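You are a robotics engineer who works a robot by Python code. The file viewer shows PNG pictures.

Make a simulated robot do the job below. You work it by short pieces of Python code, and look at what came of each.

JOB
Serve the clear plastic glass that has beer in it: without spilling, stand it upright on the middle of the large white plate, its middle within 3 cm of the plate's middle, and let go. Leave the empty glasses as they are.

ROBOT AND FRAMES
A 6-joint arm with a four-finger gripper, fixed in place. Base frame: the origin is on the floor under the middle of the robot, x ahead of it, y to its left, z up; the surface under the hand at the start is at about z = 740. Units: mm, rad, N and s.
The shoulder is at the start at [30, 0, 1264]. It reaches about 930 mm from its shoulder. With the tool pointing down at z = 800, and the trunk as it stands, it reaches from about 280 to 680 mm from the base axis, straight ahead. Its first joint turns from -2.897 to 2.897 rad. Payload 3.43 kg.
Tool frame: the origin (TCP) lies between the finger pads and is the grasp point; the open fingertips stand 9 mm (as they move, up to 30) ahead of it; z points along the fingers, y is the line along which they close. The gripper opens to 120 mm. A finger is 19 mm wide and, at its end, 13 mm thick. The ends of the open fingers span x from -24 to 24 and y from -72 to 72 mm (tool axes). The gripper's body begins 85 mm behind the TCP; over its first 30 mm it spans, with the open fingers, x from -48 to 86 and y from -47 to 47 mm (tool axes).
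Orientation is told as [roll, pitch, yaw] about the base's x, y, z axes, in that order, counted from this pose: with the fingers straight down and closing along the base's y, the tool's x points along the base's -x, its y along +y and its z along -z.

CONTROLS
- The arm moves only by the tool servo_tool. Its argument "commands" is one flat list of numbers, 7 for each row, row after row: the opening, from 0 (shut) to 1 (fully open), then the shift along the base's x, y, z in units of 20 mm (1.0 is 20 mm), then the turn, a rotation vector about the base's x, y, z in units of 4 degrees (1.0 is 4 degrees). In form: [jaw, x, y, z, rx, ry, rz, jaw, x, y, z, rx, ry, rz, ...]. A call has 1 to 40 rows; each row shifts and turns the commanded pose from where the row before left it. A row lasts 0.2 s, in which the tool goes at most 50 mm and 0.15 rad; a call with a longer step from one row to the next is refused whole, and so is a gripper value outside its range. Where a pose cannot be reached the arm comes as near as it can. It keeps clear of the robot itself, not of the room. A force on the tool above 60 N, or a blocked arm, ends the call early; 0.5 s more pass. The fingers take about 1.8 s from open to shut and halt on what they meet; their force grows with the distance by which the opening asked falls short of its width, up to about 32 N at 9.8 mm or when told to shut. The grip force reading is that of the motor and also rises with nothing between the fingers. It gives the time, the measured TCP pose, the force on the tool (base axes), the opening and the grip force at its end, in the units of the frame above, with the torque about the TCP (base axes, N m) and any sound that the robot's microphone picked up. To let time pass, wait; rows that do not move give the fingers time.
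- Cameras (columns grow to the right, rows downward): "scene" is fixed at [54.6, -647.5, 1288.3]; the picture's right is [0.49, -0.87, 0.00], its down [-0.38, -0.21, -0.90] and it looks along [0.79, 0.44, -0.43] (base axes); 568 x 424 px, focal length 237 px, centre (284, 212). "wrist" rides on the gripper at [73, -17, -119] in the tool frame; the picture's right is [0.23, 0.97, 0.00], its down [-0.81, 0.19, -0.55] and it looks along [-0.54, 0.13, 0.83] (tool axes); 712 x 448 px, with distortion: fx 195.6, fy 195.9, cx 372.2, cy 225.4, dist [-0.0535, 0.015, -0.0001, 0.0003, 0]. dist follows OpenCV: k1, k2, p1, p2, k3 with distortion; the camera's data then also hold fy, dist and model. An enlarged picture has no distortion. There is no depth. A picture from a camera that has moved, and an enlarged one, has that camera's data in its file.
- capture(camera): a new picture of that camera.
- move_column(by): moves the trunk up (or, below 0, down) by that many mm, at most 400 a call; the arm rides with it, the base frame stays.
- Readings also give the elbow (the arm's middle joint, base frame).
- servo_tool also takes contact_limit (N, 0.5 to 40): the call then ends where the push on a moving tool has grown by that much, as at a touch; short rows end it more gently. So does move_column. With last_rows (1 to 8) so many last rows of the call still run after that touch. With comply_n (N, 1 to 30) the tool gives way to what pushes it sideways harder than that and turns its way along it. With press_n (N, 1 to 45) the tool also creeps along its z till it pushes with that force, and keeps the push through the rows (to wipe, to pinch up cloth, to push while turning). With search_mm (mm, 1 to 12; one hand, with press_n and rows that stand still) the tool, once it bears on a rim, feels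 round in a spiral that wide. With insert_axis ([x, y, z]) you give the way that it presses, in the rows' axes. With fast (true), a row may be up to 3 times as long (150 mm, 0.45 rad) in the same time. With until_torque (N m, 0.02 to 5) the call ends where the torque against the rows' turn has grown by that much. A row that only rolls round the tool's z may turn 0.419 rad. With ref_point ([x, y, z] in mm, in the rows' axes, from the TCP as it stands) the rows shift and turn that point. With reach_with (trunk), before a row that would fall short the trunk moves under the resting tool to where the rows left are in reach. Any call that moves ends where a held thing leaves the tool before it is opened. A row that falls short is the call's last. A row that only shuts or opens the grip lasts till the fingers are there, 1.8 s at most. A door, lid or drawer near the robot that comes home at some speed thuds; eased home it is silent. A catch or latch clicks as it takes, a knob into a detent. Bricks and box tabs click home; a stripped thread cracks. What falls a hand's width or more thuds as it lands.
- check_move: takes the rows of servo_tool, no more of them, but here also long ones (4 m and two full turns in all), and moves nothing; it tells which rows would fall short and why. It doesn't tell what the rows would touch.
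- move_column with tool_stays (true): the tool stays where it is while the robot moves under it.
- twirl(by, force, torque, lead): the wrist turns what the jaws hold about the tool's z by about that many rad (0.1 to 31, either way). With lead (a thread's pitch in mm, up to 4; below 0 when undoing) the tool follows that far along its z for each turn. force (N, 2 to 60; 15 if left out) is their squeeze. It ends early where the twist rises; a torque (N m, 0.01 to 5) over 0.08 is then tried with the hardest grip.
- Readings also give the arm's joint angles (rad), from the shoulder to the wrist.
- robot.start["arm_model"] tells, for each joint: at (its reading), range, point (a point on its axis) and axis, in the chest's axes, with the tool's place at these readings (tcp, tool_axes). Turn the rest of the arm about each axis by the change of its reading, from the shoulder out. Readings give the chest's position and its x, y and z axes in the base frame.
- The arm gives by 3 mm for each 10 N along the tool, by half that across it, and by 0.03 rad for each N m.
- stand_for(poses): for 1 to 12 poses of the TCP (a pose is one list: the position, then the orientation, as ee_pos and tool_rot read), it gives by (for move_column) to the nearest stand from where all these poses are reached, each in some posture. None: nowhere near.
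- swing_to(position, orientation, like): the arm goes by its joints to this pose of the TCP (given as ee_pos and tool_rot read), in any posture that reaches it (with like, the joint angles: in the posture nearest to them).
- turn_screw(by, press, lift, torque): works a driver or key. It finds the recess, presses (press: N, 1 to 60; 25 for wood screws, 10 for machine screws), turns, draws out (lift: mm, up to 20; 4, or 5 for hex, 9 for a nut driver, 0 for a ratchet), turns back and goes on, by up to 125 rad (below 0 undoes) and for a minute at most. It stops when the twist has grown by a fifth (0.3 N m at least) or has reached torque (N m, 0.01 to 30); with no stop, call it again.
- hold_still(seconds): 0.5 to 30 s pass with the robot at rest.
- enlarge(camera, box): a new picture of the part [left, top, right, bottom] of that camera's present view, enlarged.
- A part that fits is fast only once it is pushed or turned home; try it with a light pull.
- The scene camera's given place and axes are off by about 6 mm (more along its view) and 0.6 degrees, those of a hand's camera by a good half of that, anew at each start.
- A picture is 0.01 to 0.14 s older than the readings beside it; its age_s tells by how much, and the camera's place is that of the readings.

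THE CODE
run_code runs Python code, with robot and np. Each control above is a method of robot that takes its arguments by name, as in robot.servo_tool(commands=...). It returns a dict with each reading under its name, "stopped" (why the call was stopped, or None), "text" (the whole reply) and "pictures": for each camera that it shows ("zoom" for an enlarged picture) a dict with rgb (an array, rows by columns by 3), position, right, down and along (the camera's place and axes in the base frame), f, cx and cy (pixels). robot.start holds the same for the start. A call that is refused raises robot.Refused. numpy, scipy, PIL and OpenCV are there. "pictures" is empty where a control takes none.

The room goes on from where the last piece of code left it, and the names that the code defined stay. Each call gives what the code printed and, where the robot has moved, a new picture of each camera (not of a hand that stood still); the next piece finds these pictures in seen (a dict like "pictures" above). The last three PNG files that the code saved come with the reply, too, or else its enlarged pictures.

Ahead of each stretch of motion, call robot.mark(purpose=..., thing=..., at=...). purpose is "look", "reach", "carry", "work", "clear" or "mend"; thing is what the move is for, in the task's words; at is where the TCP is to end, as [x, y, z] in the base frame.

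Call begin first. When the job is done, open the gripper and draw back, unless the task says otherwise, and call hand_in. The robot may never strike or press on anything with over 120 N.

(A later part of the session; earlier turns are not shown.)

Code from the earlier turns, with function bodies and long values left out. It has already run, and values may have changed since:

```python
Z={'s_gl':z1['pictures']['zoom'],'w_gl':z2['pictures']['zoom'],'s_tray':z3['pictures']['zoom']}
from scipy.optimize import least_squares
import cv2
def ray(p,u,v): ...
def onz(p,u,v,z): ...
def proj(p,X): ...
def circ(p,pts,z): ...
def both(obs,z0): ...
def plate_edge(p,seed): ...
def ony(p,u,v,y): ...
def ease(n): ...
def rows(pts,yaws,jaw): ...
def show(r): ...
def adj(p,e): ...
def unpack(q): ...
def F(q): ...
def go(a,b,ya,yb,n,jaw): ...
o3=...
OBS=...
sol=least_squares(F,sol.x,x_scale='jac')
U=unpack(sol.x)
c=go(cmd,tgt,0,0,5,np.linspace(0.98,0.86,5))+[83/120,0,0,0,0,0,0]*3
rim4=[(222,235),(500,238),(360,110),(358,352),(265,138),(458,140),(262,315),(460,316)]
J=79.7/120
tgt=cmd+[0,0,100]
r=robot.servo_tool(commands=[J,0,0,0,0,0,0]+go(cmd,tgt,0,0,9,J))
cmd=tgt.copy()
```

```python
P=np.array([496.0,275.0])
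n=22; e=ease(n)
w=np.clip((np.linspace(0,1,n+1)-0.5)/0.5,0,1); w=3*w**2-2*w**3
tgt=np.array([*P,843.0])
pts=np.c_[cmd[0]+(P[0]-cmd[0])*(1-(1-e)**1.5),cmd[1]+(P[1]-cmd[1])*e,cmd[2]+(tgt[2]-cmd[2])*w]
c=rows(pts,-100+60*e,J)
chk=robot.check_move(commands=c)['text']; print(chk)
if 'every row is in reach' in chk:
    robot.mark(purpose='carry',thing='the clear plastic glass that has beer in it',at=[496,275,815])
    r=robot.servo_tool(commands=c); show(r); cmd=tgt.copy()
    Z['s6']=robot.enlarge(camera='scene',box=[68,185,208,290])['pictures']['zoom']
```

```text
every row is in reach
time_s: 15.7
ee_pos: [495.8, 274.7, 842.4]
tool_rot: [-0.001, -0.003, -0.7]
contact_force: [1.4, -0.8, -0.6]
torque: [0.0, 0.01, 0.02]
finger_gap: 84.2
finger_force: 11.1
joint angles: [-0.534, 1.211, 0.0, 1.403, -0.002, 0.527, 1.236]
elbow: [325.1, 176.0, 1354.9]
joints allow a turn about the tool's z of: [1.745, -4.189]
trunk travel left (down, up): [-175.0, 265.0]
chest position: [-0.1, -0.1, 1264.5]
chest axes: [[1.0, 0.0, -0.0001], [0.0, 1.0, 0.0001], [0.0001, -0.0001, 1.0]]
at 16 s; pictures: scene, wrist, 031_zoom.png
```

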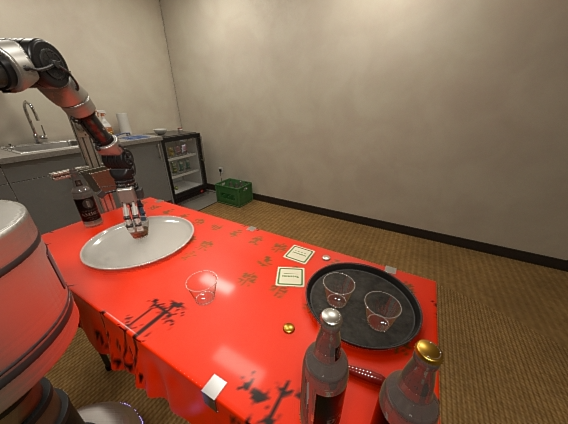

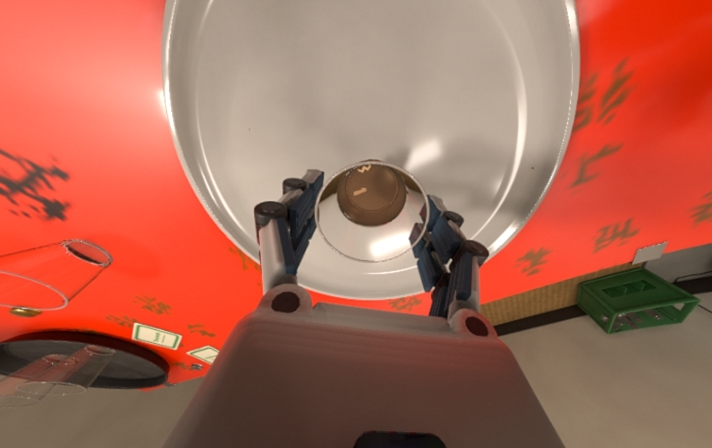

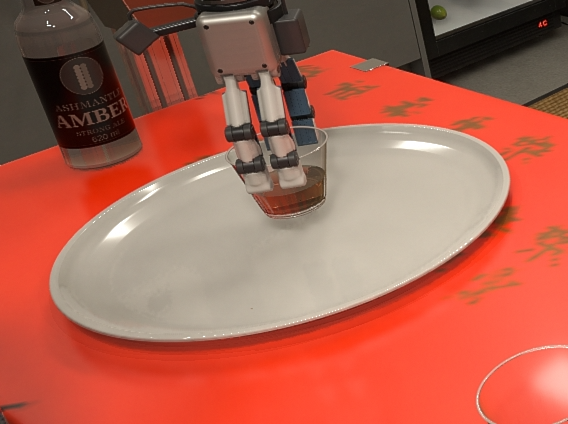

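```python
w=seen['wrist']
def undist(w,pts):
    K=np.array([[w['f'],0,w['cx']],[0,w['fy'],w['cy']],[0,0,1]])
    n=cv2.undistortPointsIter(np.array(pts,float).reshape(-1,1,2),K,np.array(w['dist']),None,None,(3,50,1e-8)).reshape(-1,2)
    return n*w['f']+[w['cx'],w['cy']]
def wedge(w,ys):
    a=w['rgb'].astype(float); red=(a[...,2]<0.55*a[...,0]); out=[]
    for y in ys:
        x=260
        while not red[y,x]: x-=1
        out.append((x+1,y+.5))
        x=490
        while not red[y,x]: x+=1
        out.append((x,y+.5))
    return out
pe=wedge(w,[5,25,45,130,150,170,190])+[(372,300),(340,297),(405,297)]
print(pe)
pu=undist(w,pe)
for z in (755,760,765,770): print(z,circ(w,pu,z),circ(adj(w,U['ew']),pu,z)[0])
OBS.append(('pl',[(w,pu)]))
sol=least_squares(F,sol.x,x_scale='jac'); U=unpack(sol.x)
for k,v in U.items(): print(k,np.round(v,3))
```

```text
[(165, 5.5), (576, 5.5), (163, 25.5), (578, 25.5), (161, 45.5), (580, 45.5), (169, 130.5), (572, 130.5), (176, 150.5), (566, 150.5), (184, 170.5), (558, 170.5), (194, 190.5), (548, 190.5), (372, 300), (340, 297), (405, 297)]
755 (array([502.88542728, 269.89861186, 207.93178703]), np.float64(1.0274541302571265)) [498.94889237 271.88657047 210.12009044]
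760 (array([501.10940048, 270.82797752, 202.89955598]), np.float64(1.0025883652326684)) [497.18399721 272.81315186 205.09050262]
765 (array([499.33337368, 271.75734316, 197.86732492]), np.float64(0.9777225824099105)) [495.41910206 273.73973321 200.06091479]
770 (array([497.55734689, 272.68670877, 192.83509387]), np.float64(0.9528567832772126)) [493.6542069  274.66631459 195.03132697]
es [-2.9570e+00  1.0233e+01  4.5010e+00  2.0000e-03 -1.0000e-03 -0.0000e+00]
ew [-4.810e-01 -4.458e+00 -4.975e+00 -2.000e-03  2.000e-03  7.000e-03]
b0 [ 409.485 -292.654]
b1 [ 341.776 -276.585]
e [ 399.905 -180.451]
pl [496.63  274.473]
r [806.003  43.131]
l [766.542  32.57 ]
b [744.458  27.283]
p [761.308 203.137]
at 16 s; pictures: none, as the robot has not moved
```

```python
robot.mark(purpose='carry',thing='the clear plastic glass that has beer in it',at=[496.5,274.5,814])
dz=[3,5,5,4,3,2]+[1.5]*10
c=[]
for i,d in enumerate(dz): c+=[J,(0.1/20 if i<5 else 0),(-0.1/20 if i<5 else 0),-d/20,0,0,0]
r=robot.servo_tool(commands=c,contact_limit=3); show(r)
Z['s7']=robot.enlarge(camera='scene',box=[90,200,185,271])['pictures']['zoom']
Z['w7']=robot.enlarge(camera='wrist',box=[250,120,490,300])['pictures']['zoom']
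```

```text
time_s: 18.3
ee_pos: [495.4, 274.7, 814.4]
tool_rot: [-0.001, -0.002, -0.7]
contact_force: [-0.3, 0.4, -0.9]
torque: [0.03, 0.02, 0.02]
finger_gap: 84.2
finger_force: 11.1
joint angles: [-0.532, 1.278, 0.0, 1.353, -0.002, 0.51, 1.234]
elbow: [329.0, 177.9, 1331.3]
joints allow a turn about the tool's z of: [1.745, -4.189]
trunk travel left (down, up): [-175.0, 265.0]
chest position: [-0.2, -0.0, 1264.5]
chest axes: [[1.0, 0.0, 0.0], [0.0, 1.0, 0.0], [0.0, 0.0, 1.0]]
stopped in row 11: the force on the tool changed by as much as was asked; the commanded pose now lies on the row's line, as far along as the tool got
at 18 s; pictures: scene, wrist, 034_zoom.png, 035_zoom.png
```

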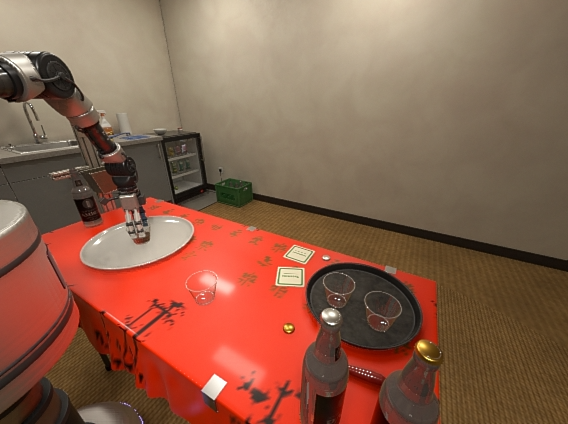

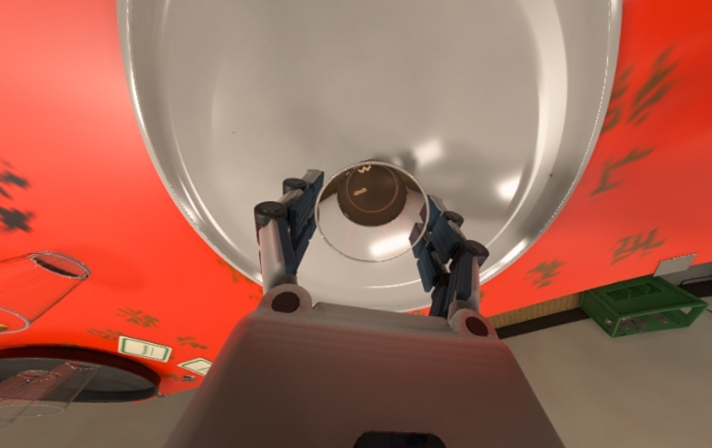

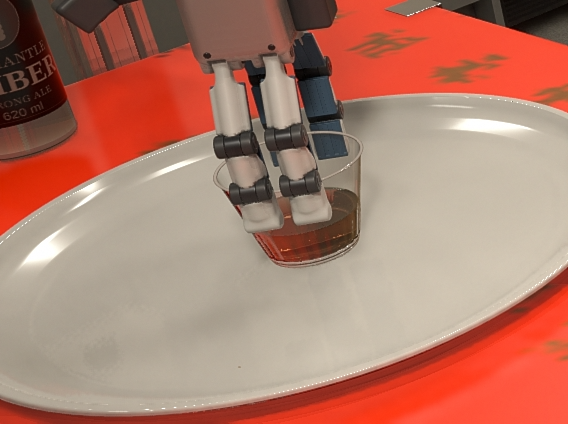

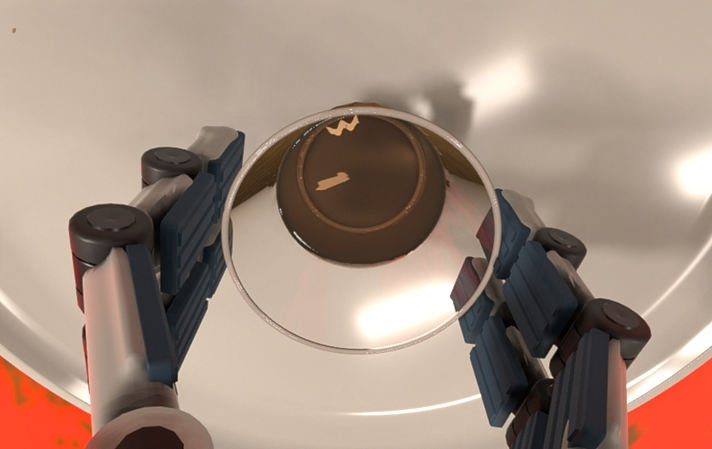

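```python
r=robot.hold_still(seconds=0.6); show(r)
```

```text
time_s: 18.9
ee_pos: [495.4, 274.7, 814.4]
tool_rot: [-0.001, -0.002, -0.7]
contact_force: [-0.6, 0.0, -0.5]
mean force: [-0.26, -0.09, 0.27]
torque: [-0.02, 0.03, -0.01]
finger_gap: 84.2
finger_force: 10.7
joint angles: [-0.532, 1.278, 0.0, 1.353, -0.002, 0.51, 1.234]
elbow: [329.0, 177.9, 1331.3]
trunk travel left (down, up): [-175.0, 265.0]
chest position: [-0.2, -0.0, 1264.5]
chest axes: [[1.0, 0.0, 0.0], [0.0, 1.0, 0.0], [0.0, 0.0, 1.0]]
at 19 s; pictures: scene, wrist
```

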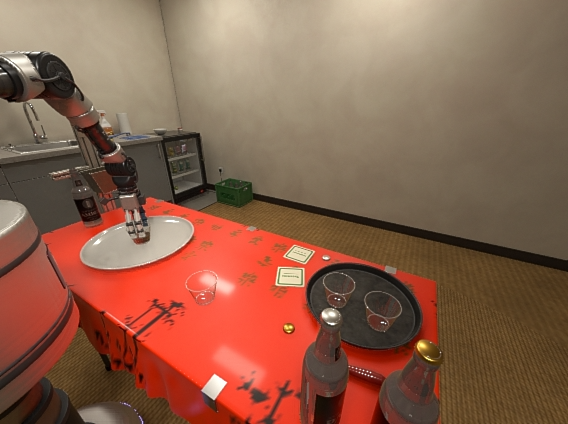

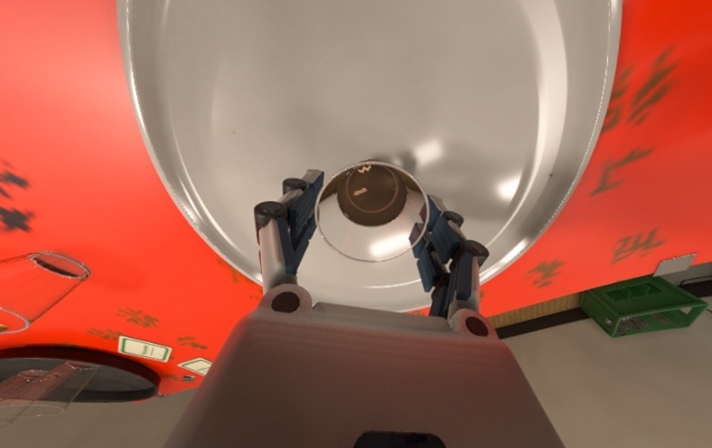

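```python
here=np.array(r['ee_pos']); up=here+[0,0,130]
robot.mark(purpose='clear',thing='the clear plastic glass that has beer in it',at=list(up))
r=robot.servo_tool(commands=[0.9,0,0,0,0,0,0]+go(here,up,0,0,9,1.0)); show(r)
Z['s8']=robot.enlarge(camera='scene',box=[68,195,208,290])['pictures']['zoom']
Z['w8']=robot.enlarge(camera='wrist',box=[290,70,450,180])['pictures']['zoom']
Z['s9']=robot.enlarge(camera='scene',box=[170,230,420,400])['pictures']['zoom']
```

```text
time_s: 21.7
ee_pos: [495.7, 275.3, 946.2]
tool_rot: [-0.001, -0.003, -0.7]
contact_force: [0.7, 0.5, -1.1]
torque: [-0.02, -0.01, 0.01]
finger_gap: 119.8
finger_force: 0.2
joint angles: [-0.534, 0.977, 0.0, 1.513, -0.002, 0.649, 1.236]
elbow: [298.8, 160.8, 1430.6]
joints allow a turn about the tool's z of: [1.745, -4.189]
trunk travel left (down, up): [-175.0, 265.0]
chest position: [-0.2, -0.1, 1264.5]
chest axes: [[1.0, 0.0, 0.0], [0.0, 1.0, 0.0001], [0.0, -0.0001, 1.0]]
at 22 s; pictures: scene, wrist, 040_zoom.png, 041_zoom.png, 042_zoom.png
```

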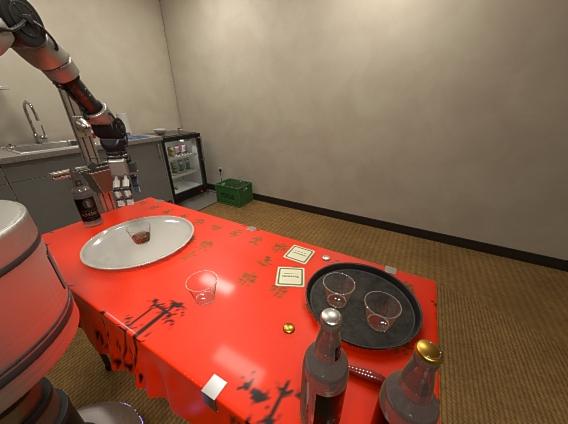

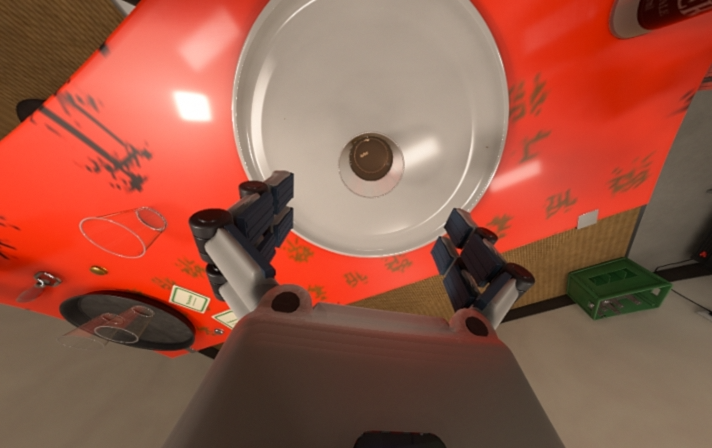

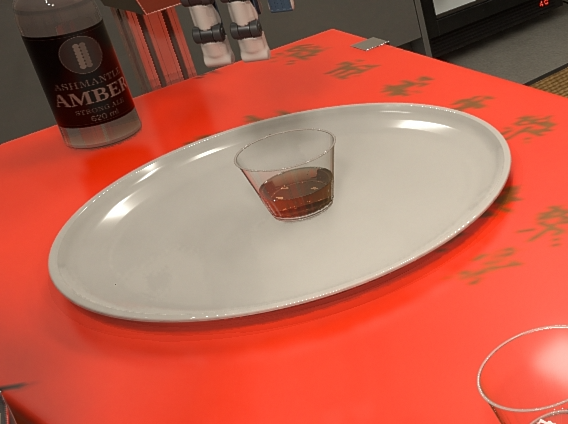

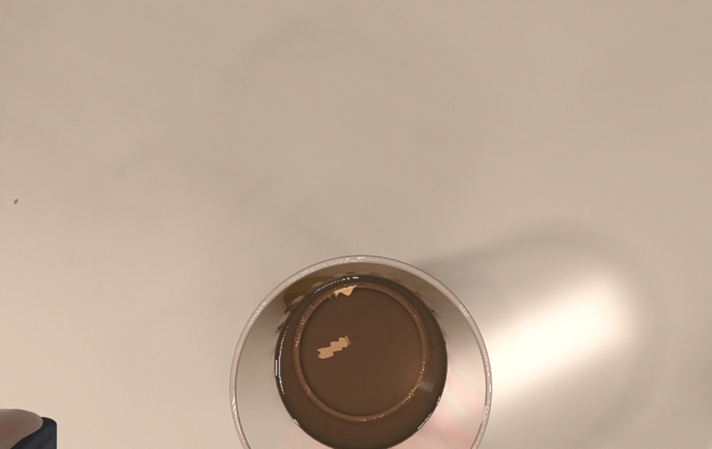

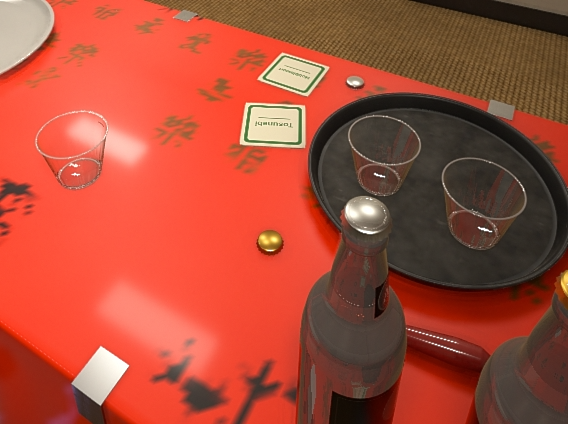

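```python
w=seen['wrist']
a=w['rgb'].astype(float); red=a[...,2]<0.55*a[...,0]; pe=[]
for y in (10,40,70,110,140,160):
    x=300
    while not red[y,x]: x-=1
    pe.append((x+1,y+.5)); x=440
    while not red[y,x]: x+=1
    pe.append((x,y+.5))
for x in (330,372,410):
    y=220
    while not red[y,x]: y+=1
    pe.append((x+.5,y))
pc=circ(adj(w,U['ew']),undist(w,pe),761.3)
gc=circ(adj(Z['w8'],U['ew']),[(295,352),(428,352),(360,283),(360,419)],750)
lc=circ(adj(Z['w8'],U['ew']),[(275,368),(447,368),(360,276),(305,427),(418,427)],772.5)
print('plate',pc,'glass base',gc,'beer surface',lc,'offset',np.linalg.norm(pc[0][:2]-gc[0][:2]))
```

```text
plate (array([494.79425233, 274.33492605, 202.56130388]), np.float64(0.6488569098445396)) glass base (array([494.27578772, 275.79954057,  26.5963148 ]), np.float64(0.11070097520890698)) beer surface (array([493.56368571, 275.9701219 ,  32.08651975]), np.float64(0.38541746912900265)) offset 1.5536734667652348
at 22 s; pictures: none, as the robot has not moved
```

Request:
hand_in()

```text
Handed in.
```

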